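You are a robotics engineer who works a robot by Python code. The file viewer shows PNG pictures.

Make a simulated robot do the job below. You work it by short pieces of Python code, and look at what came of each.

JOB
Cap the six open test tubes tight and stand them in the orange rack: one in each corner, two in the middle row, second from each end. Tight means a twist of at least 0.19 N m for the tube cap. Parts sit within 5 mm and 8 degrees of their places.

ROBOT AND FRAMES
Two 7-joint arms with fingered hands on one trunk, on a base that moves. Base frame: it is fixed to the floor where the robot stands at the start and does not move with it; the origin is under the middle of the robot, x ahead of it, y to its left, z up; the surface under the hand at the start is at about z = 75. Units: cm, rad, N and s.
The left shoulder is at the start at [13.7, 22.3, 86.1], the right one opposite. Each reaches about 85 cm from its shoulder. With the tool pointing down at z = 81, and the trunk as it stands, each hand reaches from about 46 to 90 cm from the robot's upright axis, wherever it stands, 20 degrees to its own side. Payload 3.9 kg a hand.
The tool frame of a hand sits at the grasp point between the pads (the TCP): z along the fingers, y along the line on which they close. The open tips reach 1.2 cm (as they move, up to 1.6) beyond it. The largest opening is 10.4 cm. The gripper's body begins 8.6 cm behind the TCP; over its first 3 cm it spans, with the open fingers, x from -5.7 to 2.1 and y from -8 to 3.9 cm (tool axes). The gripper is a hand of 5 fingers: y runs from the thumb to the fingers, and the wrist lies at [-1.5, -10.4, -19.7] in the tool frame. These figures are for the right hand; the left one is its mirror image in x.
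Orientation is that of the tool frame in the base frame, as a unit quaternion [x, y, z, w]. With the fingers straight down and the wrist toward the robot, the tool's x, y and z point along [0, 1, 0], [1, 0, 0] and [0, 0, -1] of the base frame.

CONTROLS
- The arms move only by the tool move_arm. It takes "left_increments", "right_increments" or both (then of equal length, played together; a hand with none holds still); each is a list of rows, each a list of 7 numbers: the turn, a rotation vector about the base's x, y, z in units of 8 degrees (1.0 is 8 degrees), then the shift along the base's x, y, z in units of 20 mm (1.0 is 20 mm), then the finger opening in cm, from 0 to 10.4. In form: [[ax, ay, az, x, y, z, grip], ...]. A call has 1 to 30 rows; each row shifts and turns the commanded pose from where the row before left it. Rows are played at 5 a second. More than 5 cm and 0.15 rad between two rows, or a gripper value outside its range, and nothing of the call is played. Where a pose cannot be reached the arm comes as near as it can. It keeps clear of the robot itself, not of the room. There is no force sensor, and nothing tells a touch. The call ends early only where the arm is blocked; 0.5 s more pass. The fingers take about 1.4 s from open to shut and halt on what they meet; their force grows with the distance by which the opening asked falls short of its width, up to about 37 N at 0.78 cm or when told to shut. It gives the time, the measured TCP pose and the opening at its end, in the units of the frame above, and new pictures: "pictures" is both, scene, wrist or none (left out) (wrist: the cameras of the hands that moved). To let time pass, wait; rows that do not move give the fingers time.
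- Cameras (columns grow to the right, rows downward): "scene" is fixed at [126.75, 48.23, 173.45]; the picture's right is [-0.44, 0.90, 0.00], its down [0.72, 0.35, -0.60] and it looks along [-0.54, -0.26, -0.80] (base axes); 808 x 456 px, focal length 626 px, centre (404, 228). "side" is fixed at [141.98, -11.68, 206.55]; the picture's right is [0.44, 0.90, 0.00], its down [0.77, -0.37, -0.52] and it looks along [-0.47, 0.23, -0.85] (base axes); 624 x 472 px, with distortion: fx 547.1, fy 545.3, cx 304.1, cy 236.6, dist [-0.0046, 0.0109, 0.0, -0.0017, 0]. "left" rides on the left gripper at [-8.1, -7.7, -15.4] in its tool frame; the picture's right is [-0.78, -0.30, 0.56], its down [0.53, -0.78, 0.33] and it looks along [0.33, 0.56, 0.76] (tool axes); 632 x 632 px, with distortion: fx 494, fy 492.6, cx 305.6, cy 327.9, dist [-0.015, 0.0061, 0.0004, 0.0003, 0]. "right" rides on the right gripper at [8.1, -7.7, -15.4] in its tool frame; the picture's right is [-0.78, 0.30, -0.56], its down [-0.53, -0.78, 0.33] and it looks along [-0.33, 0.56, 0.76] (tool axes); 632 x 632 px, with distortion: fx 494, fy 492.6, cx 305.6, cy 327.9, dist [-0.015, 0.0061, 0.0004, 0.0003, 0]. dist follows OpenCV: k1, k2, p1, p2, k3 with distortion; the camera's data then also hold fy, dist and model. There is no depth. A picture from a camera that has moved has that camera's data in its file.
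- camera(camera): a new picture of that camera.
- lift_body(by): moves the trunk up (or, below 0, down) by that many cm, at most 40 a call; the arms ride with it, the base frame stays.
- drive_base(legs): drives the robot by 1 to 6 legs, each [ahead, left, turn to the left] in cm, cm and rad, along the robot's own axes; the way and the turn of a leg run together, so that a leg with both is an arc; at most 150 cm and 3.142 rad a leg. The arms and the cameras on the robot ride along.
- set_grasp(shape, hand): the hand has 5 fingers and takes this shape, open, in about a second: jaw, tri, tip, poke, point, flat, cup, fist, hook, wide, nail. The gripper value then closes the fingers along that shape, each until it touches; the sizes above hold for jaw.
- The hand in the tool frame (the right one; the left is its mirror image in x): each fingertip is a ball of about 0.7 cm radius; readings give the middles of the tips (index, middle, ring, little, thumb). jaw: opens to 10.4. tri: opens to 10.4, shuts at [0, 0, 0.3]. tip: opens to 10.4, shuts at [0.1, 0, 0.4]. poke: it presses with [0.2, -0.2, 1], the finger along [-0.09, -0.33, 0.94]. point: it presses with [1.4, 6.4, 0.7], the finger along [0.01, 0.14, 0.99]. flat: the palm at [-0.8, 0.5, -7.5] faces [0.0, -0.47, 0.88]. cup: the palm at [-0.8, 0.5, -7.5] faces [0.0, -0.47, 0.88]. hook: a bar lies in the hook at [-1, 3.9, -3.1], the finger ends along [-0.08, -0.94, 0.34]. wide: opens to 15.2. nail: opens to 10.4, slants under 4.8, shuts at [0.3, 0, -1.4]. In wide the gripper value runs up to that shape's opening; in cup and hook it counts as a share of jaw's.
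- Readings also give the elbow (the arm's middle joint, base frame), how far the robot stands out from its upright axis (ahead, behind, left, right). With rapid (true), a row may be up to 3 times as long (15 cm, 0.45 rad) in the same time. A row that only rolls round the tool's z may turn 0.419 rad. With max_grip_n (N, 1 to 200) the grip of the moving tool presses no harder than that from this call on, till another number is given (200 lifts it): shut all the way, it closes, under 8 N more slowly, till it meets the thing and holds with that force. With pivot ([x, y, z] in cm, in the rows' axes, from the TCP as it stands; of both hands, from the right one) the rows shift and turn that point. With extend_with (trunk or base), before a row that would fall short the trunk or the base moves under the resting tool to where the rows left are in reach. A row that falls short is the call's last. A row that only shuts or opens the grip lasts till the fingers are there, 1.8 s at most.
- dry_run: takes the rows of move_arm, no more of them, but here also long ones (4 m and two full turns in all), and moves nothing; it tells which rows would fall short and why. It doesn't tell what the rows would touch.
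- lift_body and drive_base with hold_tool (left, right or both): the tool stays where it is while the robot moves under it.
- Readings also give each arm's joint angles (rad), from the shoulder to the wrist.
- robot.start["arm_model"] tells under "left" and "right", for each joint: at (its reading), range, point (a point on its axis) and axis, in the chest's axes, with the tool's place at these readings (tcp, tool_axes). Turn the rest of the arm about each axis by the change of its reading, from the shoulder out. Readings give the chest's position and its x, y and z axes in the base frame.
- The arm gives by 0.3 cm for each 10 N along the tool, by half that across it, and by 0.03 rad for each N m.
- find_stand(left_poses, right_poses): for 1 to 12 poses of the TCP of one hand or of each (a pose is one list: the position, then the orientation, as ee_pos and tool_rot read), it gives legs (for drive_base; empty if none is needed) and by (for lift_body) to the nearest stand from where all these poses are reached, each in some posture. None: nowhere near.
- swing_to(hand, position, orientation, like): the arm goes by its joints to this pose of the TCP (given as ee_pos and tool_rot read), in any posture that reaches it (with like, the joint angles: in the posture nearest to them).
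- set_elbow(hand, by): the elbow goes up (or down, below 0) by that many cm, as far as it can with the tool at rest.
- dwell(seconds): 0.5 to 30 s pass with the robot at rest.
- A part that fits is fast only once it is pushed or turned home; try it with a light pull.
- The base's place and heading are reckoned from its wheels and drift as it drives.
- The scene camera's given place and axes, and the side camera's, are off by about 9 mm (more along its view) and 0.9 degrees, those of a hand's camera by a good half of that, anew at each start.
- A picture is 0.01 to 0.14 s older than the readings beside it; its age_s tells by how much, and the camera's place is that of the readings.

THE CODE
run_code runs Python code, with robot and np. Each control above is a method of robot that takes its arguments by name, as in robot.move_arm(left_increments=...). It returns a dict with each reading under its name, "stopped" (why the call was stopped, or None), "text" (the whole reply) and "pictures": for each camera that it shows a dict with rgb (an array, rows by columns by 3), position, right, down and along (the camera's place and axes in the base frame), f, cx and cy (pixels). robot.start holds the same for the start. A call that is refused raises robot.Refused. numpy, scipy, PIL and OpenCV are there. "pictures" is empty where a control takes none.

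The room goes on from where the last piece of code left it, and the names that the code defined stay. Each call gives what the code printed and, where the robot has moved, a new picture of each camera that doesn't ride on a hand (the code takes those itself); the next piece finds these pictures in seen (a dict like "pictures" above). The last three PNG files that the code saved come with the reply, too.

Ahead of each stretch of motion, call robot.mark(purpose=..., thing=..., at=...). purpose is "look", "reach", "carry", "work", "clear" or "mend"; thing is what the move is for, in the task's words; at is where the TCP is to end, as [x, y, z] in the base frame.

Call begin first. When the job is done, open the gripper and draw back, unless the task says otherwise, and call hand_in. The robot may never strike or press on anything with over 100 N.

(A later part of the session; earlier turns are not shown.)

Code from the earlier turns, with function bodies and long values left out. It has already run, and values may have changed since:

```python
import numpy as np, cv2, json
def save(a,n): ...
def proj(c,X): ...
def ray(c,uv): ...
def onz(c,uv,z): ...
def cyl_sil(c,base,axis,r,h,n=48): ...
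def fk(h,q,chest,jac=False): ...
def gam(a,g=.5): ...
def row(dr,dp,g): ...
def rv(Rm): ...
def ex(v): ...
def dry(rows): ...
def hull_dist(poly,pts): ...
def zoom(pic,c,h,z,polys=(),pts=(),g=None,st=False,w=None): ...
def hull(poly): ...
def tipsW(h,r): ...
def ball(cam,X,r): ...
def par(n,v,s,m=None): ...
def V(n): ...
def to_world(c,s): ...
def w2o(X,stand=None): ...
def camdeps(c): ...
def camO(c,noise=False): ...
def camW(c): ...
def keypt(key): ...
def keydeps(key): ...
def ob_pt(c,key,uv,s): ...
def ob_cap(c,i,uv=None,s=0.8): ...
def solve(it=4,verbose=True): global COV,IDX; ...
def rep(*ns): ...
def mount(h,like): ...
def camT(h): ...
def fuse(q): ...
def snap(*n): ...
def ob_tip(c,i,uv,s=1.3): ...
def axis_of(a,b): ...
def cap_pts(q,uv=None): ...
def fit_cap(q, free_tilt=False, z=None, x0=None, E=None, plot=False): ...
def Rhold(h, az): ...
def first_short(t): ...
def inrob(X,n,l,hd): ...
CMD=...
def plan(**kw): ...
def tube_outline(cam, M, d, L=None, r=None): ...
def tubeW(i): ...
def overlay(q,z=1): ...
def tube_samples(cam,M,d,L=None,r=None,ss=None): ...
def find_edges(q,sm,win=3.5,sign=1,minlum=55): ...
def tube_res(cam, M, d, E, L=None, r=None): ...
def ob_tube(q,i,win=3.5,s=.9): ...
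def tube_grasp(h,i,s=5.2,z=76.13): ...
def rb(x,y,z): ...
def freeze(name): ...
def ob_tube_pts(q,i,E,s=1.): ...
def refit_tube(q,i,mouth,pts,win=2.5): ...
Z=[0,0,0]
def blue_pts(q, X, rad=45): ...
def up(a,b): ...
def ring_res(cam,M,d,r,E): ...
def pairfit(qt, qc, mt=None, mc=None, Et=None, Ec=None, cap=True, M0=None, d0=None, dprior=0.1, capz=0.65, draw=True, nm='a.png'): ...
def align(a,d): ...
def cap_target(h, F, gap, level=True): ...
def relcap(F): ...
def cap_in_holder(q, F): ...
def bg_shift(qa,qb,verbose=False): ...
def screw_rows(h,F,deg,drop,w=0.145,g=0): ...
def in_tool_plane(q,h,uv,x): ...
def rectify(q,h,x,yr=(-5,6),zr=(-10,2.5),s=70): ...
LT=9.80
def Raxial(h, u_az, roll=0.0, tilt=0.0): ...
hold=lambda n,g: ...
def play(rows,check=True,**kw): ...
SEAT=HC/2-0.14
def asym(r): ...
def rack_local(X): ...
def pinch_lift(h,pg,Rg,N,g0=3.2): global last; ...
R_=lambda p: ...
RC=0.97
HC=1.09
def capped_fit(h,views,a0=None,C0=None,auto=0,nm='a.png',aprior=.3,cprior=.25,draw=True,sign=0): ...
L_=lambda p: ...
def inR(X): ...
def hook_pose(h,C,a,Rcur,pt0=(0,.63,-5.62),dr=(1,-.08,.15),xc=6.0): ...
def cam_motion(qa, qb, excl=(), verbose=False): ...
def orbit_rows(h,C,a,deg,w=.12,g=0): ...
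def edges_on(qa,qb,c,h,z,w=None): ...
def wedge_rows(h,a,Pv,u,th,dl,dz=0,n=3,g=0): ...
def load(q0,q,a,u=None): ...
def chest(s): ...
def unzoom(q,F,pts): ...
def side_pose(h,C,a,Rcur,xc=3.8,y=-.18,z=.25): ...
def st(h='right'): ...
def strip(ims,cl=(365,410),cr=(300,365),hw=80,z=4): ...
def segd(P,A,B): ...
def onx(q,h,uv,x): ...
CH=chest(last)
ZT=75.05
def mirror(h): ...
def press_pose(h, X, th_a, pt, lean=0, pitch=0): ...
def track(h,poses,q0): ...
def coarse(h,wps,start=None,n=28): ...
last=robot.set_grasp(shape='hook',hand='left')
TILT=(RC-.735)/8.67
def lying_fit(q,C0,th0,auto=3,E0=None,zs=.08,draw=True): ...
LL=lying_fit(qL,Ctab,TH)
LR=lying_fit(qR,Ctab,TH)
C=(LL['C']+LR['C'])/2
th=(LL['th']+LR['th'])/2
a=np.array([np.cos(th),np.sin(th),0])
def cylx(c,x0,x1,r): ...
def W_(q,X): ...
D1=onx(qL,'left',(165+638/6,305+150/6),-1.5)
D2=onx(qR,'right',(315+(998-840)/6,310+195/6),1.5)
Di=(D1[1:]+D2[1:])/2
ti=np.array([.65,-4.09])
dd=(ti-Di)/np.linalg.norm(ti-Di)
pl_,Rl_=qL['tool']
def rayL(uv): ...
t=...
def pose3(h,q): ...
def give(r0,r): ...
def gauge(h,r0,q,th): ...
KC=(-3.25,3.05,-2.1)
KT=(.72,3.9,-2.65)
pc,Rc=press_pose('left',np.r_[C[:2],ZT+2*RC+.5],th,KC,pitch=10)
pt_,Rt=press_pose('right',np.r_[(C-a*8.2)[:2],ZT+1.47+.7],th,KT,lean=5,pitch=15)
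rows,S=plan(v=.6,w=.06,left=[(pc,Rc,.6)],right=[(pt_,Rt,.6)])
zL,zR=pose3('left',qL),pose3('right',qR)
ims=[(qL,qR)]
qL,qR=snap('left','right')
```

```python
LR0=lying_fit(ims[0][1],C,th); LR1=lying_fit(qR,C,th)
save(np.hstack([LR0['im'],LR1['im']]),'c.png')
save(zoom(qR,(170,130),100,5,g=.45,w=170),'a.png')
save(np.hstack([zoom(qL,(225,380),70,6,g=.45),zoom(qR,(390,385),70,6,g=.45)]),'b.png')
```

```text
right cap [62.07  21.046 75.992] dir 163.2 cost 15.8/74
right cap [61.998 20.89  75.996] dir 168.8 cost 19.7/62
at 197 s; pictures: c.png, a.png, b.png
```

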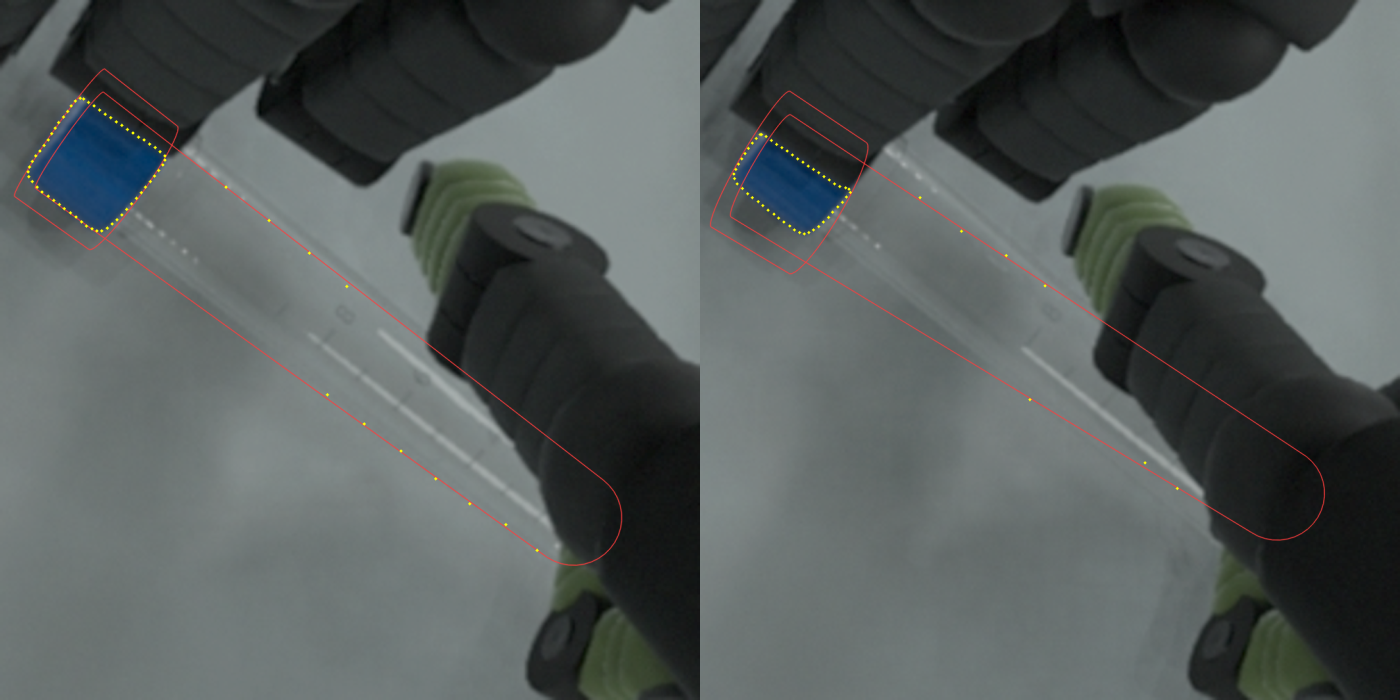

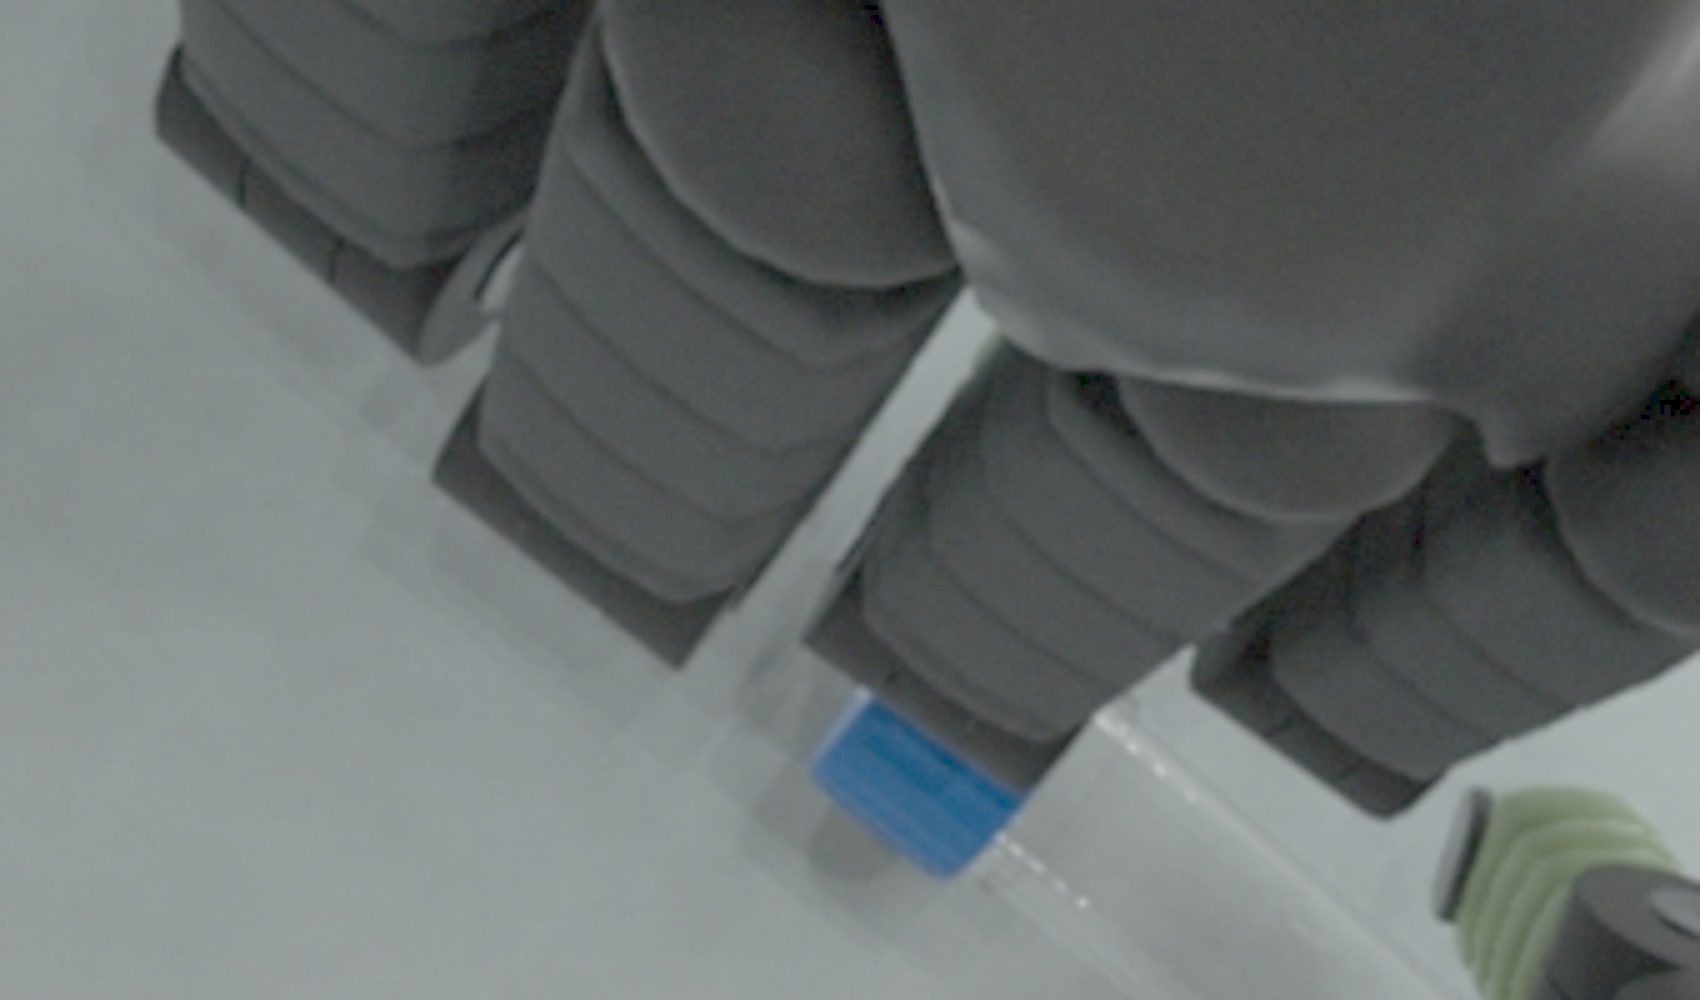

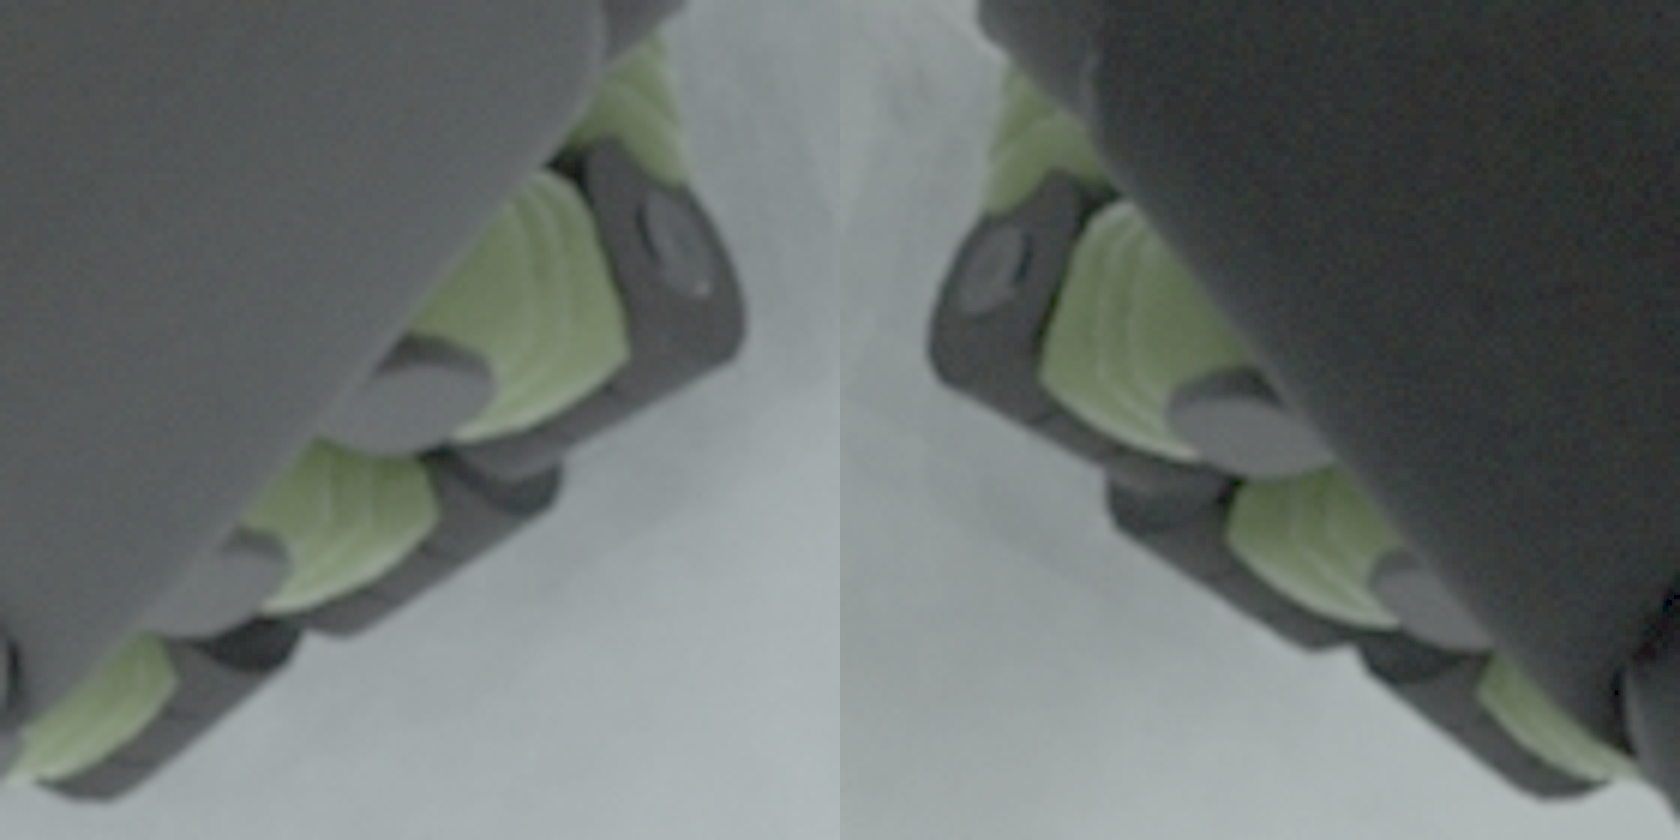

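```python
def ov_lying(q,C,th,z=4):
    cam=camO(q); a=np.array([np.cos(th),np.sin(th),TILT]); a/=np.linalg.norm(a); u_=proj(cam,[C+a*(SEAT-LT),C]); cen=u_.mean(0)
    return cv2.resize(zoom(q,cen,125,z,[tube_outline(cam,C+a*SEAT,a,L=LT)[0],hull(cyl_sil(cam,C-a*HC/2,a,RC,HC))],g=.6),(900,900),interpolation=cv2.INTER_AREA)
save(np.hstack([ov_lying(ims[0][1],LR['C'],LR['th']),ov_lying(qR,LR['C'],LR['th'])]),'a.png')
print('DIP',onx(qL,'left',(155+675/6,310+245/6),-1.5),onx(qR,'right',(320+(993-840)/6,315+268/6),1.5))
pl_,Rl_=qL['tool']
for nm,a_,b_ in(('index',(155,130),(425,365)),('middle',(432,480),(680,668)),('ring',(803,640),(1030,795)),('little',(1192,688),(1385,822))):
    for zz_ in(-2.9,-3.5):
        o=[]
        for uv in(a_,b_):
            t,d=rayL((uv[0]/5,30+uv[1]/5)); o.append(t+d*(zz_-t[2])/d[2])
        print(nm,o,'w %.2f'%np.linalg.norm(o[0]-o[1]))
print(t,'cap in left',Rl_.T@(LR['C']-pl_),Rl_.T@(LL['C']-pl_))
```

```text
DIP [-1.5    0.394 -3.833] [ 1.5    0.579 -3.732]
index [array([-1.76 ,  3.688, -2.9  ]), array([-0.129,  3.777, -2.9  ])] w 1.63
index [array([-1.603,  3.875, -3.5  ]), array([-0.036,  3.961, -3.5  ])] w 1.57
middle [array([ 0.243,  4.274, -2.9  ]), array([ 1.818,  4.254, -2.9  ])] w 1.58
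middle [array([ 0.322,  4.439, -3.5  ]), array([ 1.835,  4.42 , -3.5  ])] w 1.51
ring [array([ 2.256,  3.654, -2.9  ]), array([ 3.82,  3.52, -2.9 ])] w 1.57
ring [array([ 2.256,  3.843, -3.5  ]), array([ 3.758,  3.715, -3.5  ])] w 1.51
little [array([ 4.247,  2.288, -2.9  ]), array([ 5.753,  2.122, -2.9  ])] w 1.52
little [array([ 4.168,  2.53 , -3.5  ]), array([ 5.615,  2.371, -3.5  ])] w 1.46
[  2.237   8.469 -18.194] cap in left [ 3.327  3.116 -1.585] [ 3.186  2.971 -1.466]
at 197 s; pictures: a.png
```

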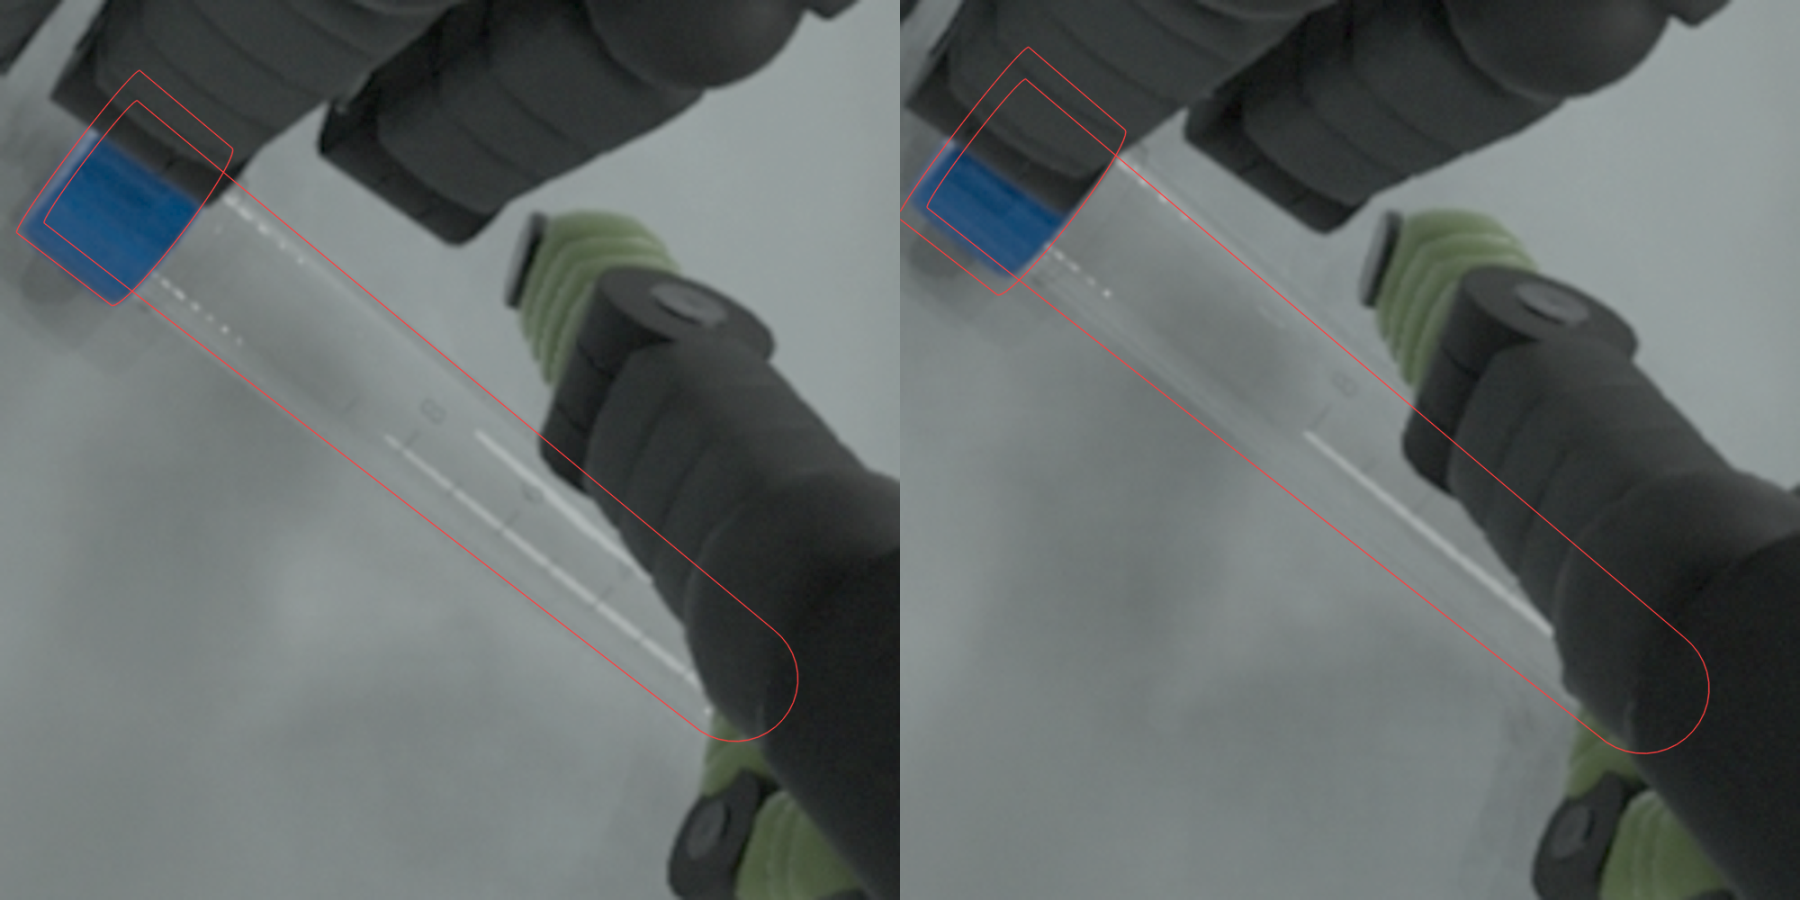

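```python
KC=(-2.9,1.85,-2.85); KT=(.75,2.75,-2.82)
pc,Rc=press_pose('left',np.r_[C[:2],ZT+2*RC+.4],th,KC,pitch=-8)
pt_,Rt=press_pose('right',np.r_[(C-a*8.2)[:2],ZT+1.47+.5],th,KT,lean=5,pitch=-5)
(pL,RL),(pR,RR)=CMD['left'],CMD['right']; print(pc-pL,pt_-pR)
robot.mark(purpose='mend',thing='tube and cap: level the knuckles over them',at=list(pc))
rows,S=plan(v=.8,w=.1,smooth=.5,left=[(pL+[0,0,.5],RL,.6),(pc,Rc,.6)],right=[(pR+[0,0,.7],RR,.6),(pt_,Rt,.6)])
for (p,Rm,_),(p2,R2,_) in zip(S['left'],S['right']): print('%.2f %.2f'%(min((p+Rm@[2.95,y,z])[2] for y,z in((2.95,-3.45),(.2,-3.85)))-.78-ZT-2*RC,min((p2+R2@[.75,y,z])[2] for y,z in((3.1,-3.55),(.5,-3.78)))-.78-ZT-1.47),end=' | ')
play(rows,free=False)
qL,qR=snap('left','right'); zL,zR=pose3('left',qL),pose3('right',qR); ims=[(qL,qR)]; qzL,qzR=qL,qR
robot.mark(purpose='work',thing='press tube and cap on the table to tighten the cap',at=list(pc-[0,0,1]))
play({h:[row(Z,[0,0,-d/3],.6)]*3 for h,d in(('left',1.0),('right',1.1))},free=False)
qL,qR=snap('left','right'); ims.append((qL,qR)); gauge('left',zL,qL,th); gauge('right',zR,qR,th); print(last['left_fingertips'],last['right_fingertips'])
save(np.hstack([ov_lying(b_,LR['C'],LR['th']) for a_,b_ in ims]),'a.png')
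```

```text
[-0.292 -1.943 -0.741] [ 0.784  1.803 -0.59 ]
0.17 -0.11 | 0.46 0.22 | 0.63 0.60 | 0.58 0.59 | 0.51 0.56 | 0.42 0.51 | 0.37 0.47 |    left err [ 0.02  -0.115 -0.05 ] [-0.     0.001 -0.002]
   right err [-0.008 -0.018  0.012] [-0.004  0.003  0.005]
   left err [ 0.04  -0.205  0.45 ] [-0.008 -0.01  -0.001]
   right err [0.112 0.192 0.722] [ 0.012 -0.004  0.005]
  left give mm (along, across, up) [-0.9 -0.9  4.2] turn mrad [  4.8 -11.    0.2]
  right give mm (along, across, up) [-1.2  2.2  6. ] turn mrad [-16.3   0.8   0.7]
[[-0.8, 0.22, -5.25], [0.95, 0.28, -4.88], [2.72, -0.17, -5.54], [4.43, -0.3, -6.23], [-4.91, 4.76, -4.21]] [[0.8, 0.05, -5.18], [-0.98, 0.08, -4.98], [-2.6, -0.14, -5.39], [-4.36, -0.28, -6.12], [4.91, 4.79, -4.07]]
at 200 s; pictures: scene, side, a.png
```

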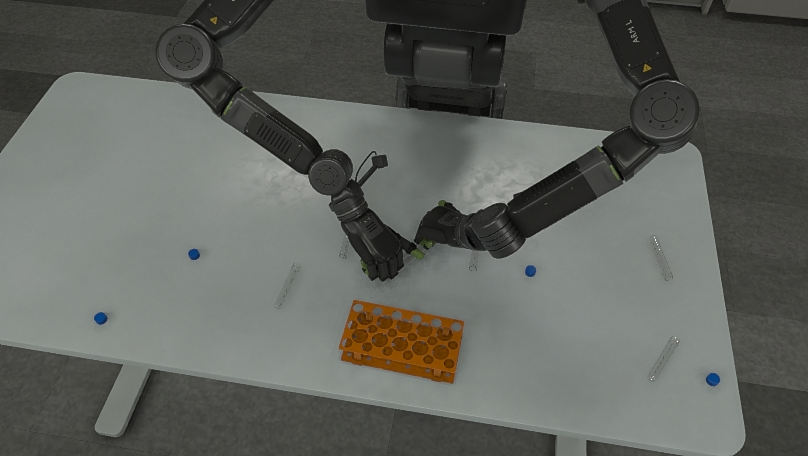

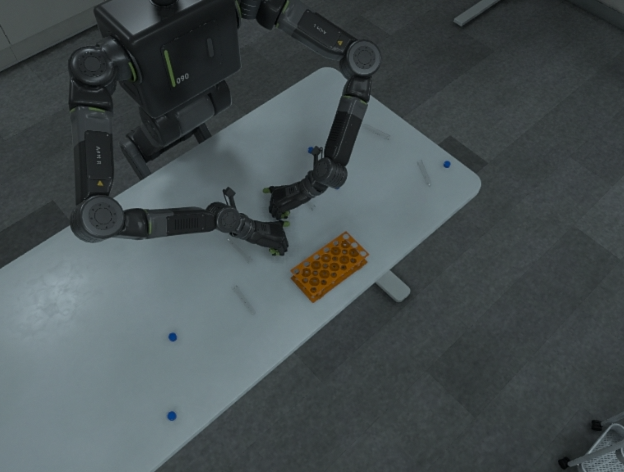

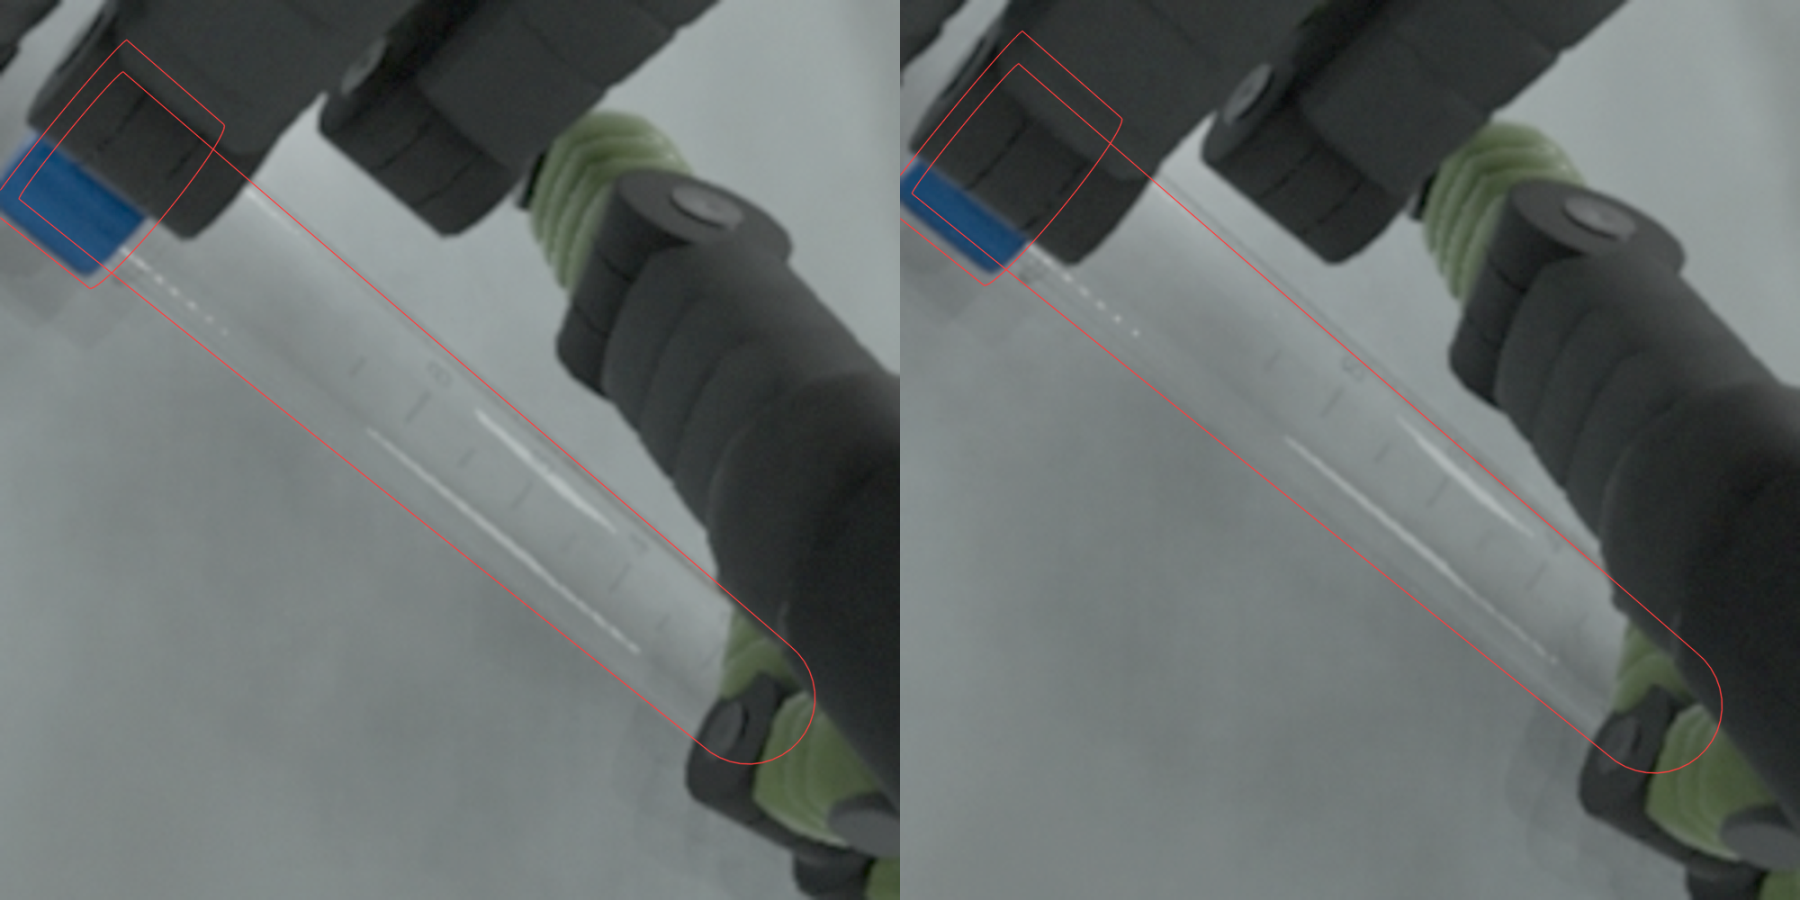

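```python
play({h:[row(Z,[0,0,-d/3],.6)]*3 for h,d in(('left',.62),('right',.58))},free=False)
qL,qR=snap('left','right'); ims=[(qL,qR)]; gauge('left',zL,qL,th); gauge('right',zR,qR,th); z1L,z1R=pose3('left',qL),pose3('right',qR); q1L,q1R=qL,qR
def roll_rows(h,thc,D,KT_,step=.35,g=.6):
    # the pad moves D across the tube; the tube swings about the cap by D/2/8.5
    p,Rm=CMD[h]; n=max(2,int(np.ceil(abs(D)/step))); rows=[]
    for k in range(n):
        dth=D/n/2/8.5; t=thc+dth*(k+.5); b=np.array([np.sin(t),-np.cos(t),0]); X=p+Rm@(np.array(KT_)*mirror(h))
        v=np.array([0,0,dth]); p2=X+b*D/n+ex(v)@(p-X); rows.append(row(v,p2-p,g)); p=p2; Rm=ex(v)@Rm
    return {h:rows},thc+D/2/8.5
robot.mark(purpose='work',thing='roll the tube under the knuckle to tighten its cap',at=list(CMD['right'][0]))
thc=th
for k in range(2):
    rows,thc=roll_rows('right',thc,.6,KT); play(rows,free=False)
    qL,qR=snap('left','right'); ims.append((qL,qR)); print('since press:'); gauge('left',z1L,qL,th); gauge('right',z1R,qR,th); print(last['left_fingertips'][2],last['right_fingertips'][0])
save(np.hstack([cv2.resize(ov_lying(b_,LR['C'],LR['th']),(660,660),interpolation=cv2.INTER_AREA) for a_,b_ in ims]),'a.png')
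```

```text
left err [-0.    -0.245  1.09 ] [-0.016 -0.023  0.   ]
   right err [0.062 0.292 1.322] [ 0.025 -0.006  0.004]
  left give mm (along, across, up) [-1.4 -1.3  9.2] turn mrad [ 10.7 -25.3   0.2]
  right give mm (along, across, up) [-1.6  3.5 11.2] turn mrad [-29.3   3.8   1.2]
   right err [0.014 0.234 1.272] [ 0.03  -0.005 -0.001]
since press:
  left give mm (along, across, up) [-0.6  2.  -0.2] turn mrad [ 0.1 -2.6  5.6]
  right give mm (along, across, up) [ 0.2 -1.8  0. ] turn mrad [-3.6  1.6 -5.1]
[2.7, -0.22, -5.49] [0.66, 0.12, -5.28]
   right err [-0.124  0.046  1.212] [ 0.024 -0.006  0.006]
since press:
  left give mm (along, across, up) [-0.5  1.8  0.1] turn mrad [ 2.3 -1.4  7.6]
  right give mm (along, across, up) [ 0.9 -2.8 -0.4] turn mrad [-0.3  0.7  2.7]
[2.68, -0.19, -5.45] [0.76, 0.08, -5.38]
at 203 s; pictures: scene, side, a.png
```

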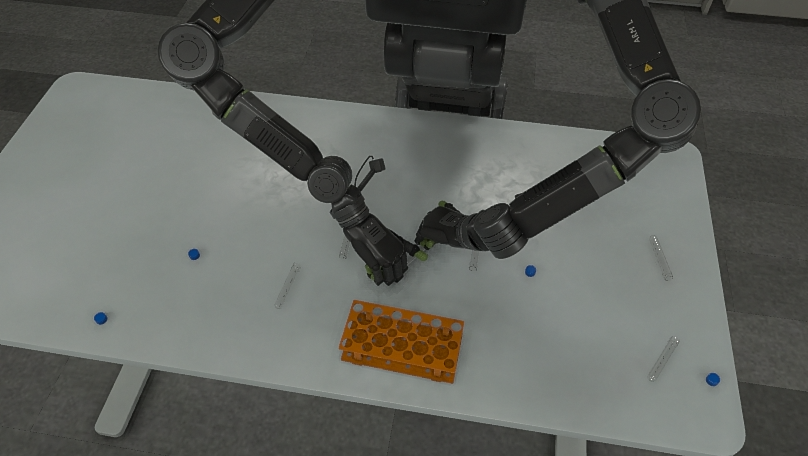

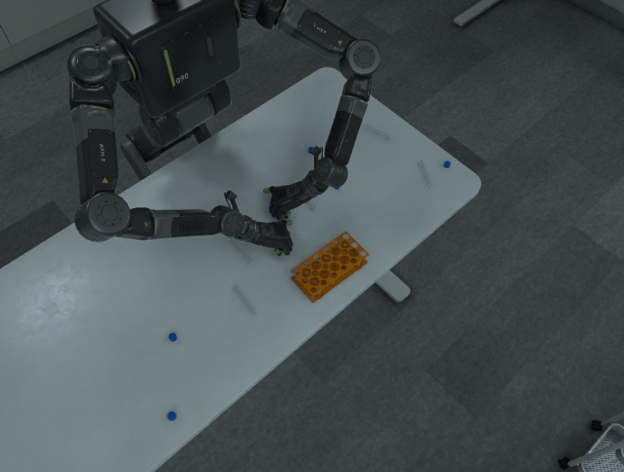

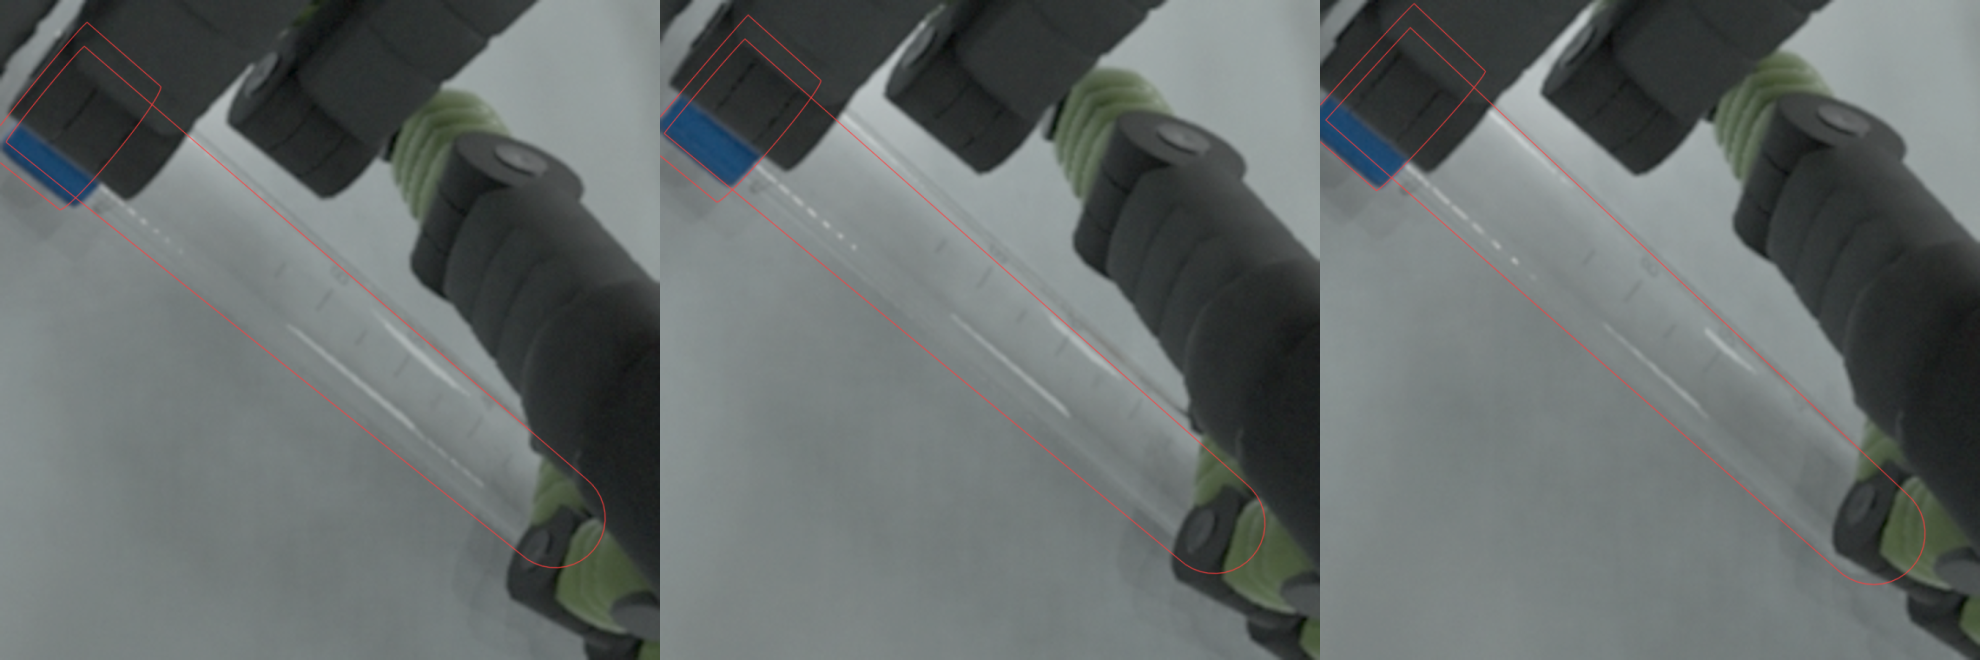

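```python
PC=[(qzL,qzR)]+ims
def unwrap(q,C,th,s0=-1,s1=8.5,w=1.6,ppc=100,g=.6,zc=None):
    # view of the plane through the tube's axis that faces the camera
    cam=camO(q); a=np.array([np.cos(th),np.sin(th),TILT]); a/=np.linalg.norm(a); v=C-a*4-cam['position']; n=np.cross(a,v); n/=np.linalg.norm(n)
    S_,T_=np.meshgrid(np.arange(s0,s1,1/ppc),np.arange(-w,w,1/ppc)); X=C-a*S_[...,None]+n*T_[...,None]
    u_=proj(cam,X.reshape(-1,3)).reshape(*S_.shape,2)-.5
    im=cv2.remap(q['rgb'],u_[...,0].astype(np.float32),u_[...,1].astype(np.float32),cv2.INTER_CUBIC).astype(float)
    m=np.median(im[:,int(3*ppc):int(6*ppc)]); return np.clip((im-m)*4+150,0,255).astype(np.uint8)
save(np.vstack([unwrap(b_,LR['C'],LR['th'],ppc=130,w=1.4) for a_,b_ in PC]),'a.png')
```

```text
at 203 s; pictures: a.png
```

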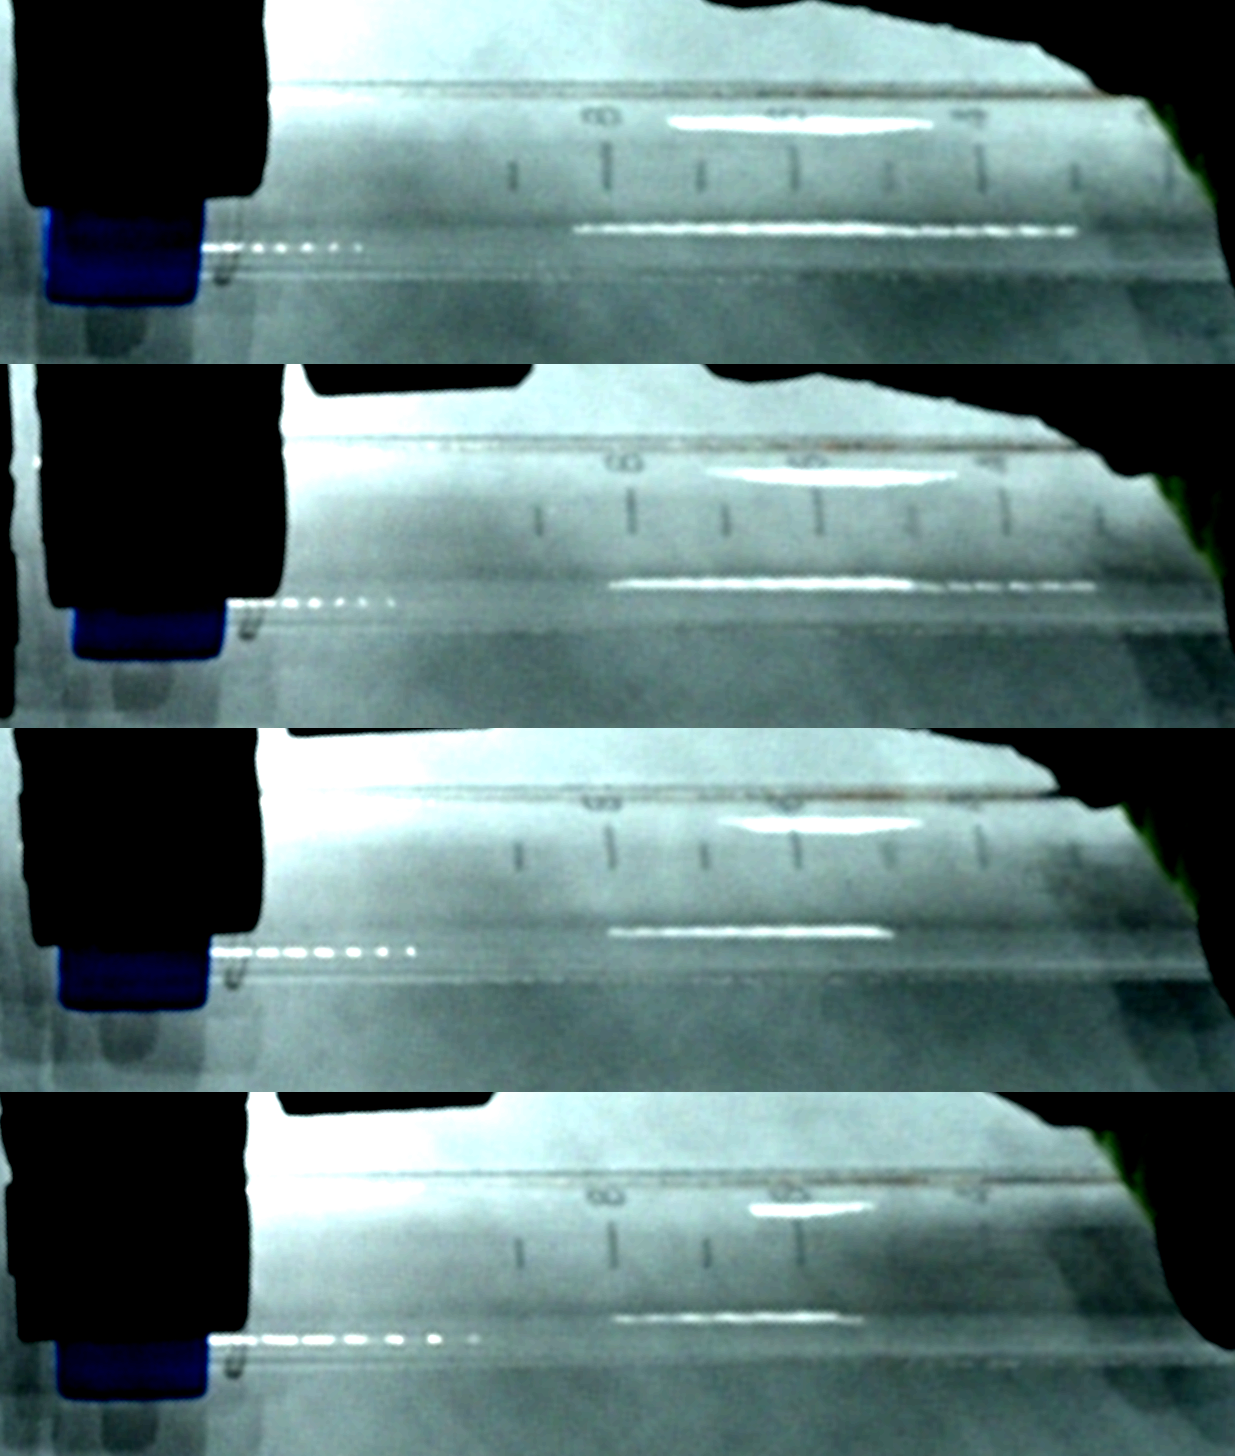

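```python
def table_motion(qa,qb,Xs,polys,verbose=True):
    # hand motion from features inside polys (pixels), lying at height Xs
    A=cv2.cvtColor(gam(qa['rgb'],.7),cv2.COLOR_RGB2GRAY); B=cv2.cvtColor(gam(qb['rgb'],.7),cv2.COLOR_RGB2GRAY)
    m=np.zeros(A.shape,np.uint8)
    for pl in polys: cv2.fillPoly(m,[np.array(pl,np.int32)],255)
    p=cv2.goodFeaturesToTrack(A,150,.02,5,mask=m,blockSize=5); kw=dict(winSize=(21,21),maxLevel=3,criteria=(3,50,.001))
    p2,st_,_=cv2.calcOpticalFlowPyrLK(A,B,p,None,**kw); p3,st2,_=cv2.calcOpticalFlowPyrLK(B,A,p2,None,**kw)
    ok=(st_[:,0]>0)&(st2[:,0]>0)&(np.linalg.norm(p3-p,axis=2)[:,0]<.2); return p[ok,0]+.5,p2[ok,0]+.5
save(np.hstack([gam(q1L['rgb'],.6),gam(qL['rgb'],.6),gam(qR['rgb'],.6)]),'a.png')
camL=camO(q1L); P0=q1L['tool'][0]; b_=np.array([np.sin(th),-np.cos(th),0])
for nm,q in(('hover',qzL),('step1',ims[1][0]),('step2',ims[2][0])):
    u0,u1=table_motion(q1L,q,0,[[(330,330),(620,250),(620,625),(330,625)],[(5,100),(150,100),(100,200),(5,260)]])
    print(nm,len(u0),'flow',np.median(u1-u0,0),np.std(u1-u0,0))
X=np.array([onz(camL,u,ZT+.9) for u in u0])
def flowof(w,t):
    c2=dict(camL); Rn=ex(np.array(w)*1e-3); c2['position']=P0+Rn@(camL['position']-P0)+np.array(t)*.1
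    for k in('right','down','along'): c2[k]=Rn@camL[k]
    return np.median(proj(c2,X)-proj(camL,X),0)
print('per mrad yaw',flowof([0,0,1],Z),'per mrad about a',flowof(a,Z),'about b',flowof(b_,Z),'per mm across',flowof(Z,b_),'along',flowof(Z,a),'up',flowof(Z,[0,0,1]))
```

```text
hover 19 flow [6.263 0.722] [1.801 3.675]
step1 24 flow [-3.676 -4.336] [1.16  1.616]
step2 4 flow [-12.909  12.323] [5.307 8.372]
per mrad yaw [-0.173  0.234] per mrad about a [-0.157 -0.125] about b [ 0.137 -0.016] per mm across [-1.378 -4.086] along [-3.495  1.608] up [2.017 0.59 ]
at 203 s; pictures: a.png
```

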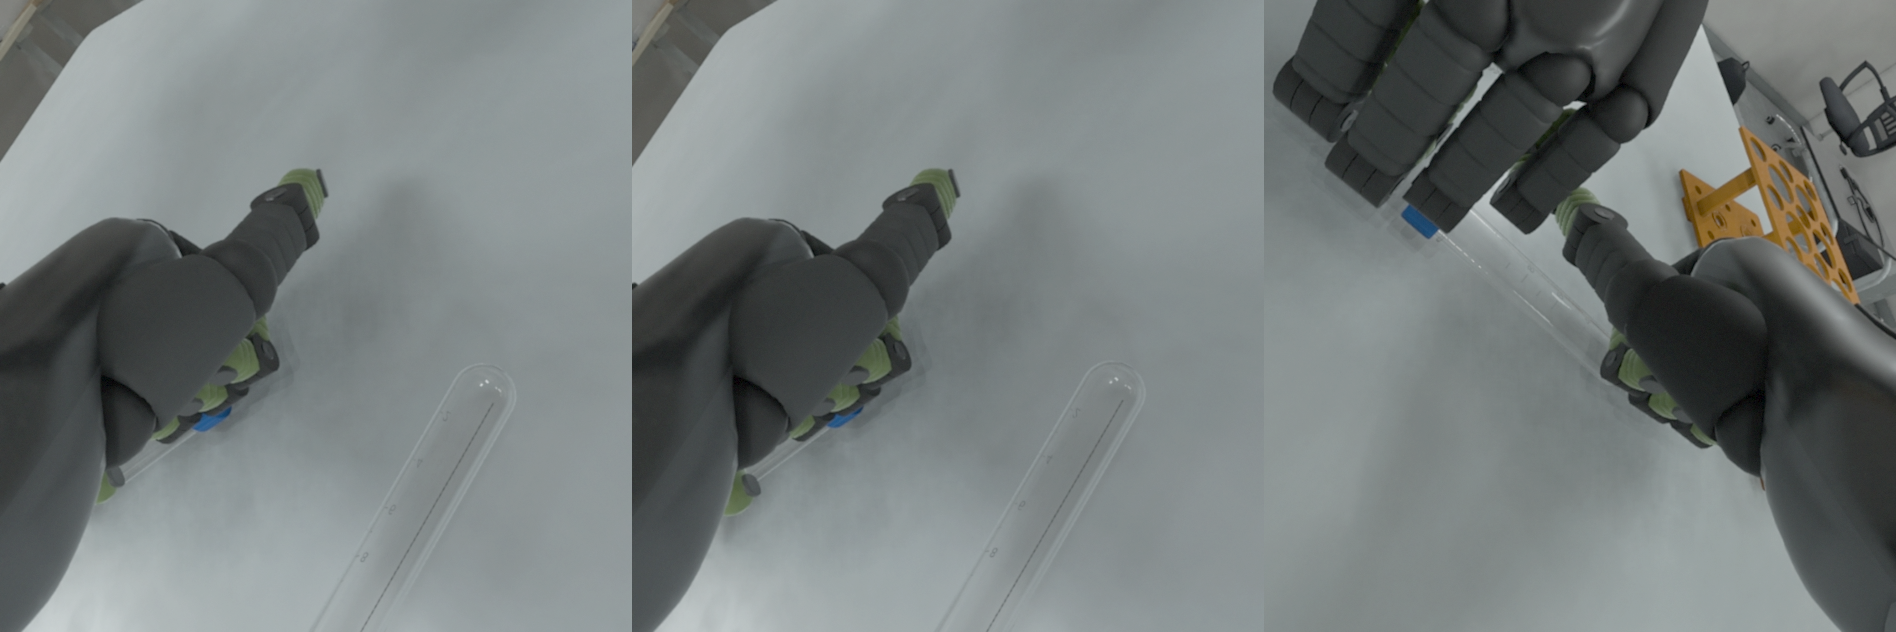

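```python
import inspect
qs=snap('left','right','scene','side')
print([ (k) for k in qs[0].keys()])
from PIL import Image
im=np.concatenate([gam(qs[0]['rgb']) if False else qs[0]['rgb'],qs[1]['rgb']],1)
Image.fromarray(im).resize((1896,948),Image.LANCZOS).save('h.png')
Image.fromarray(qs[2]['rgb']).resize((1616,912),Image.LANCZOS).save('s.png')
Image.fromarray(qs[3]['rgb']).resize((1248,944),Image.LANCZOS).save('d.png')
```

```text
['position', 'right', 'down', 'along', 'f', 'cx', 'cy', 'fy', 'dist', 'model', 'age_s', 'rgb', 'name', 'stand', 'id', 'state', 'p_cam', 'tool']
at 203 s; pictures: h.png, s.png, d.png
```

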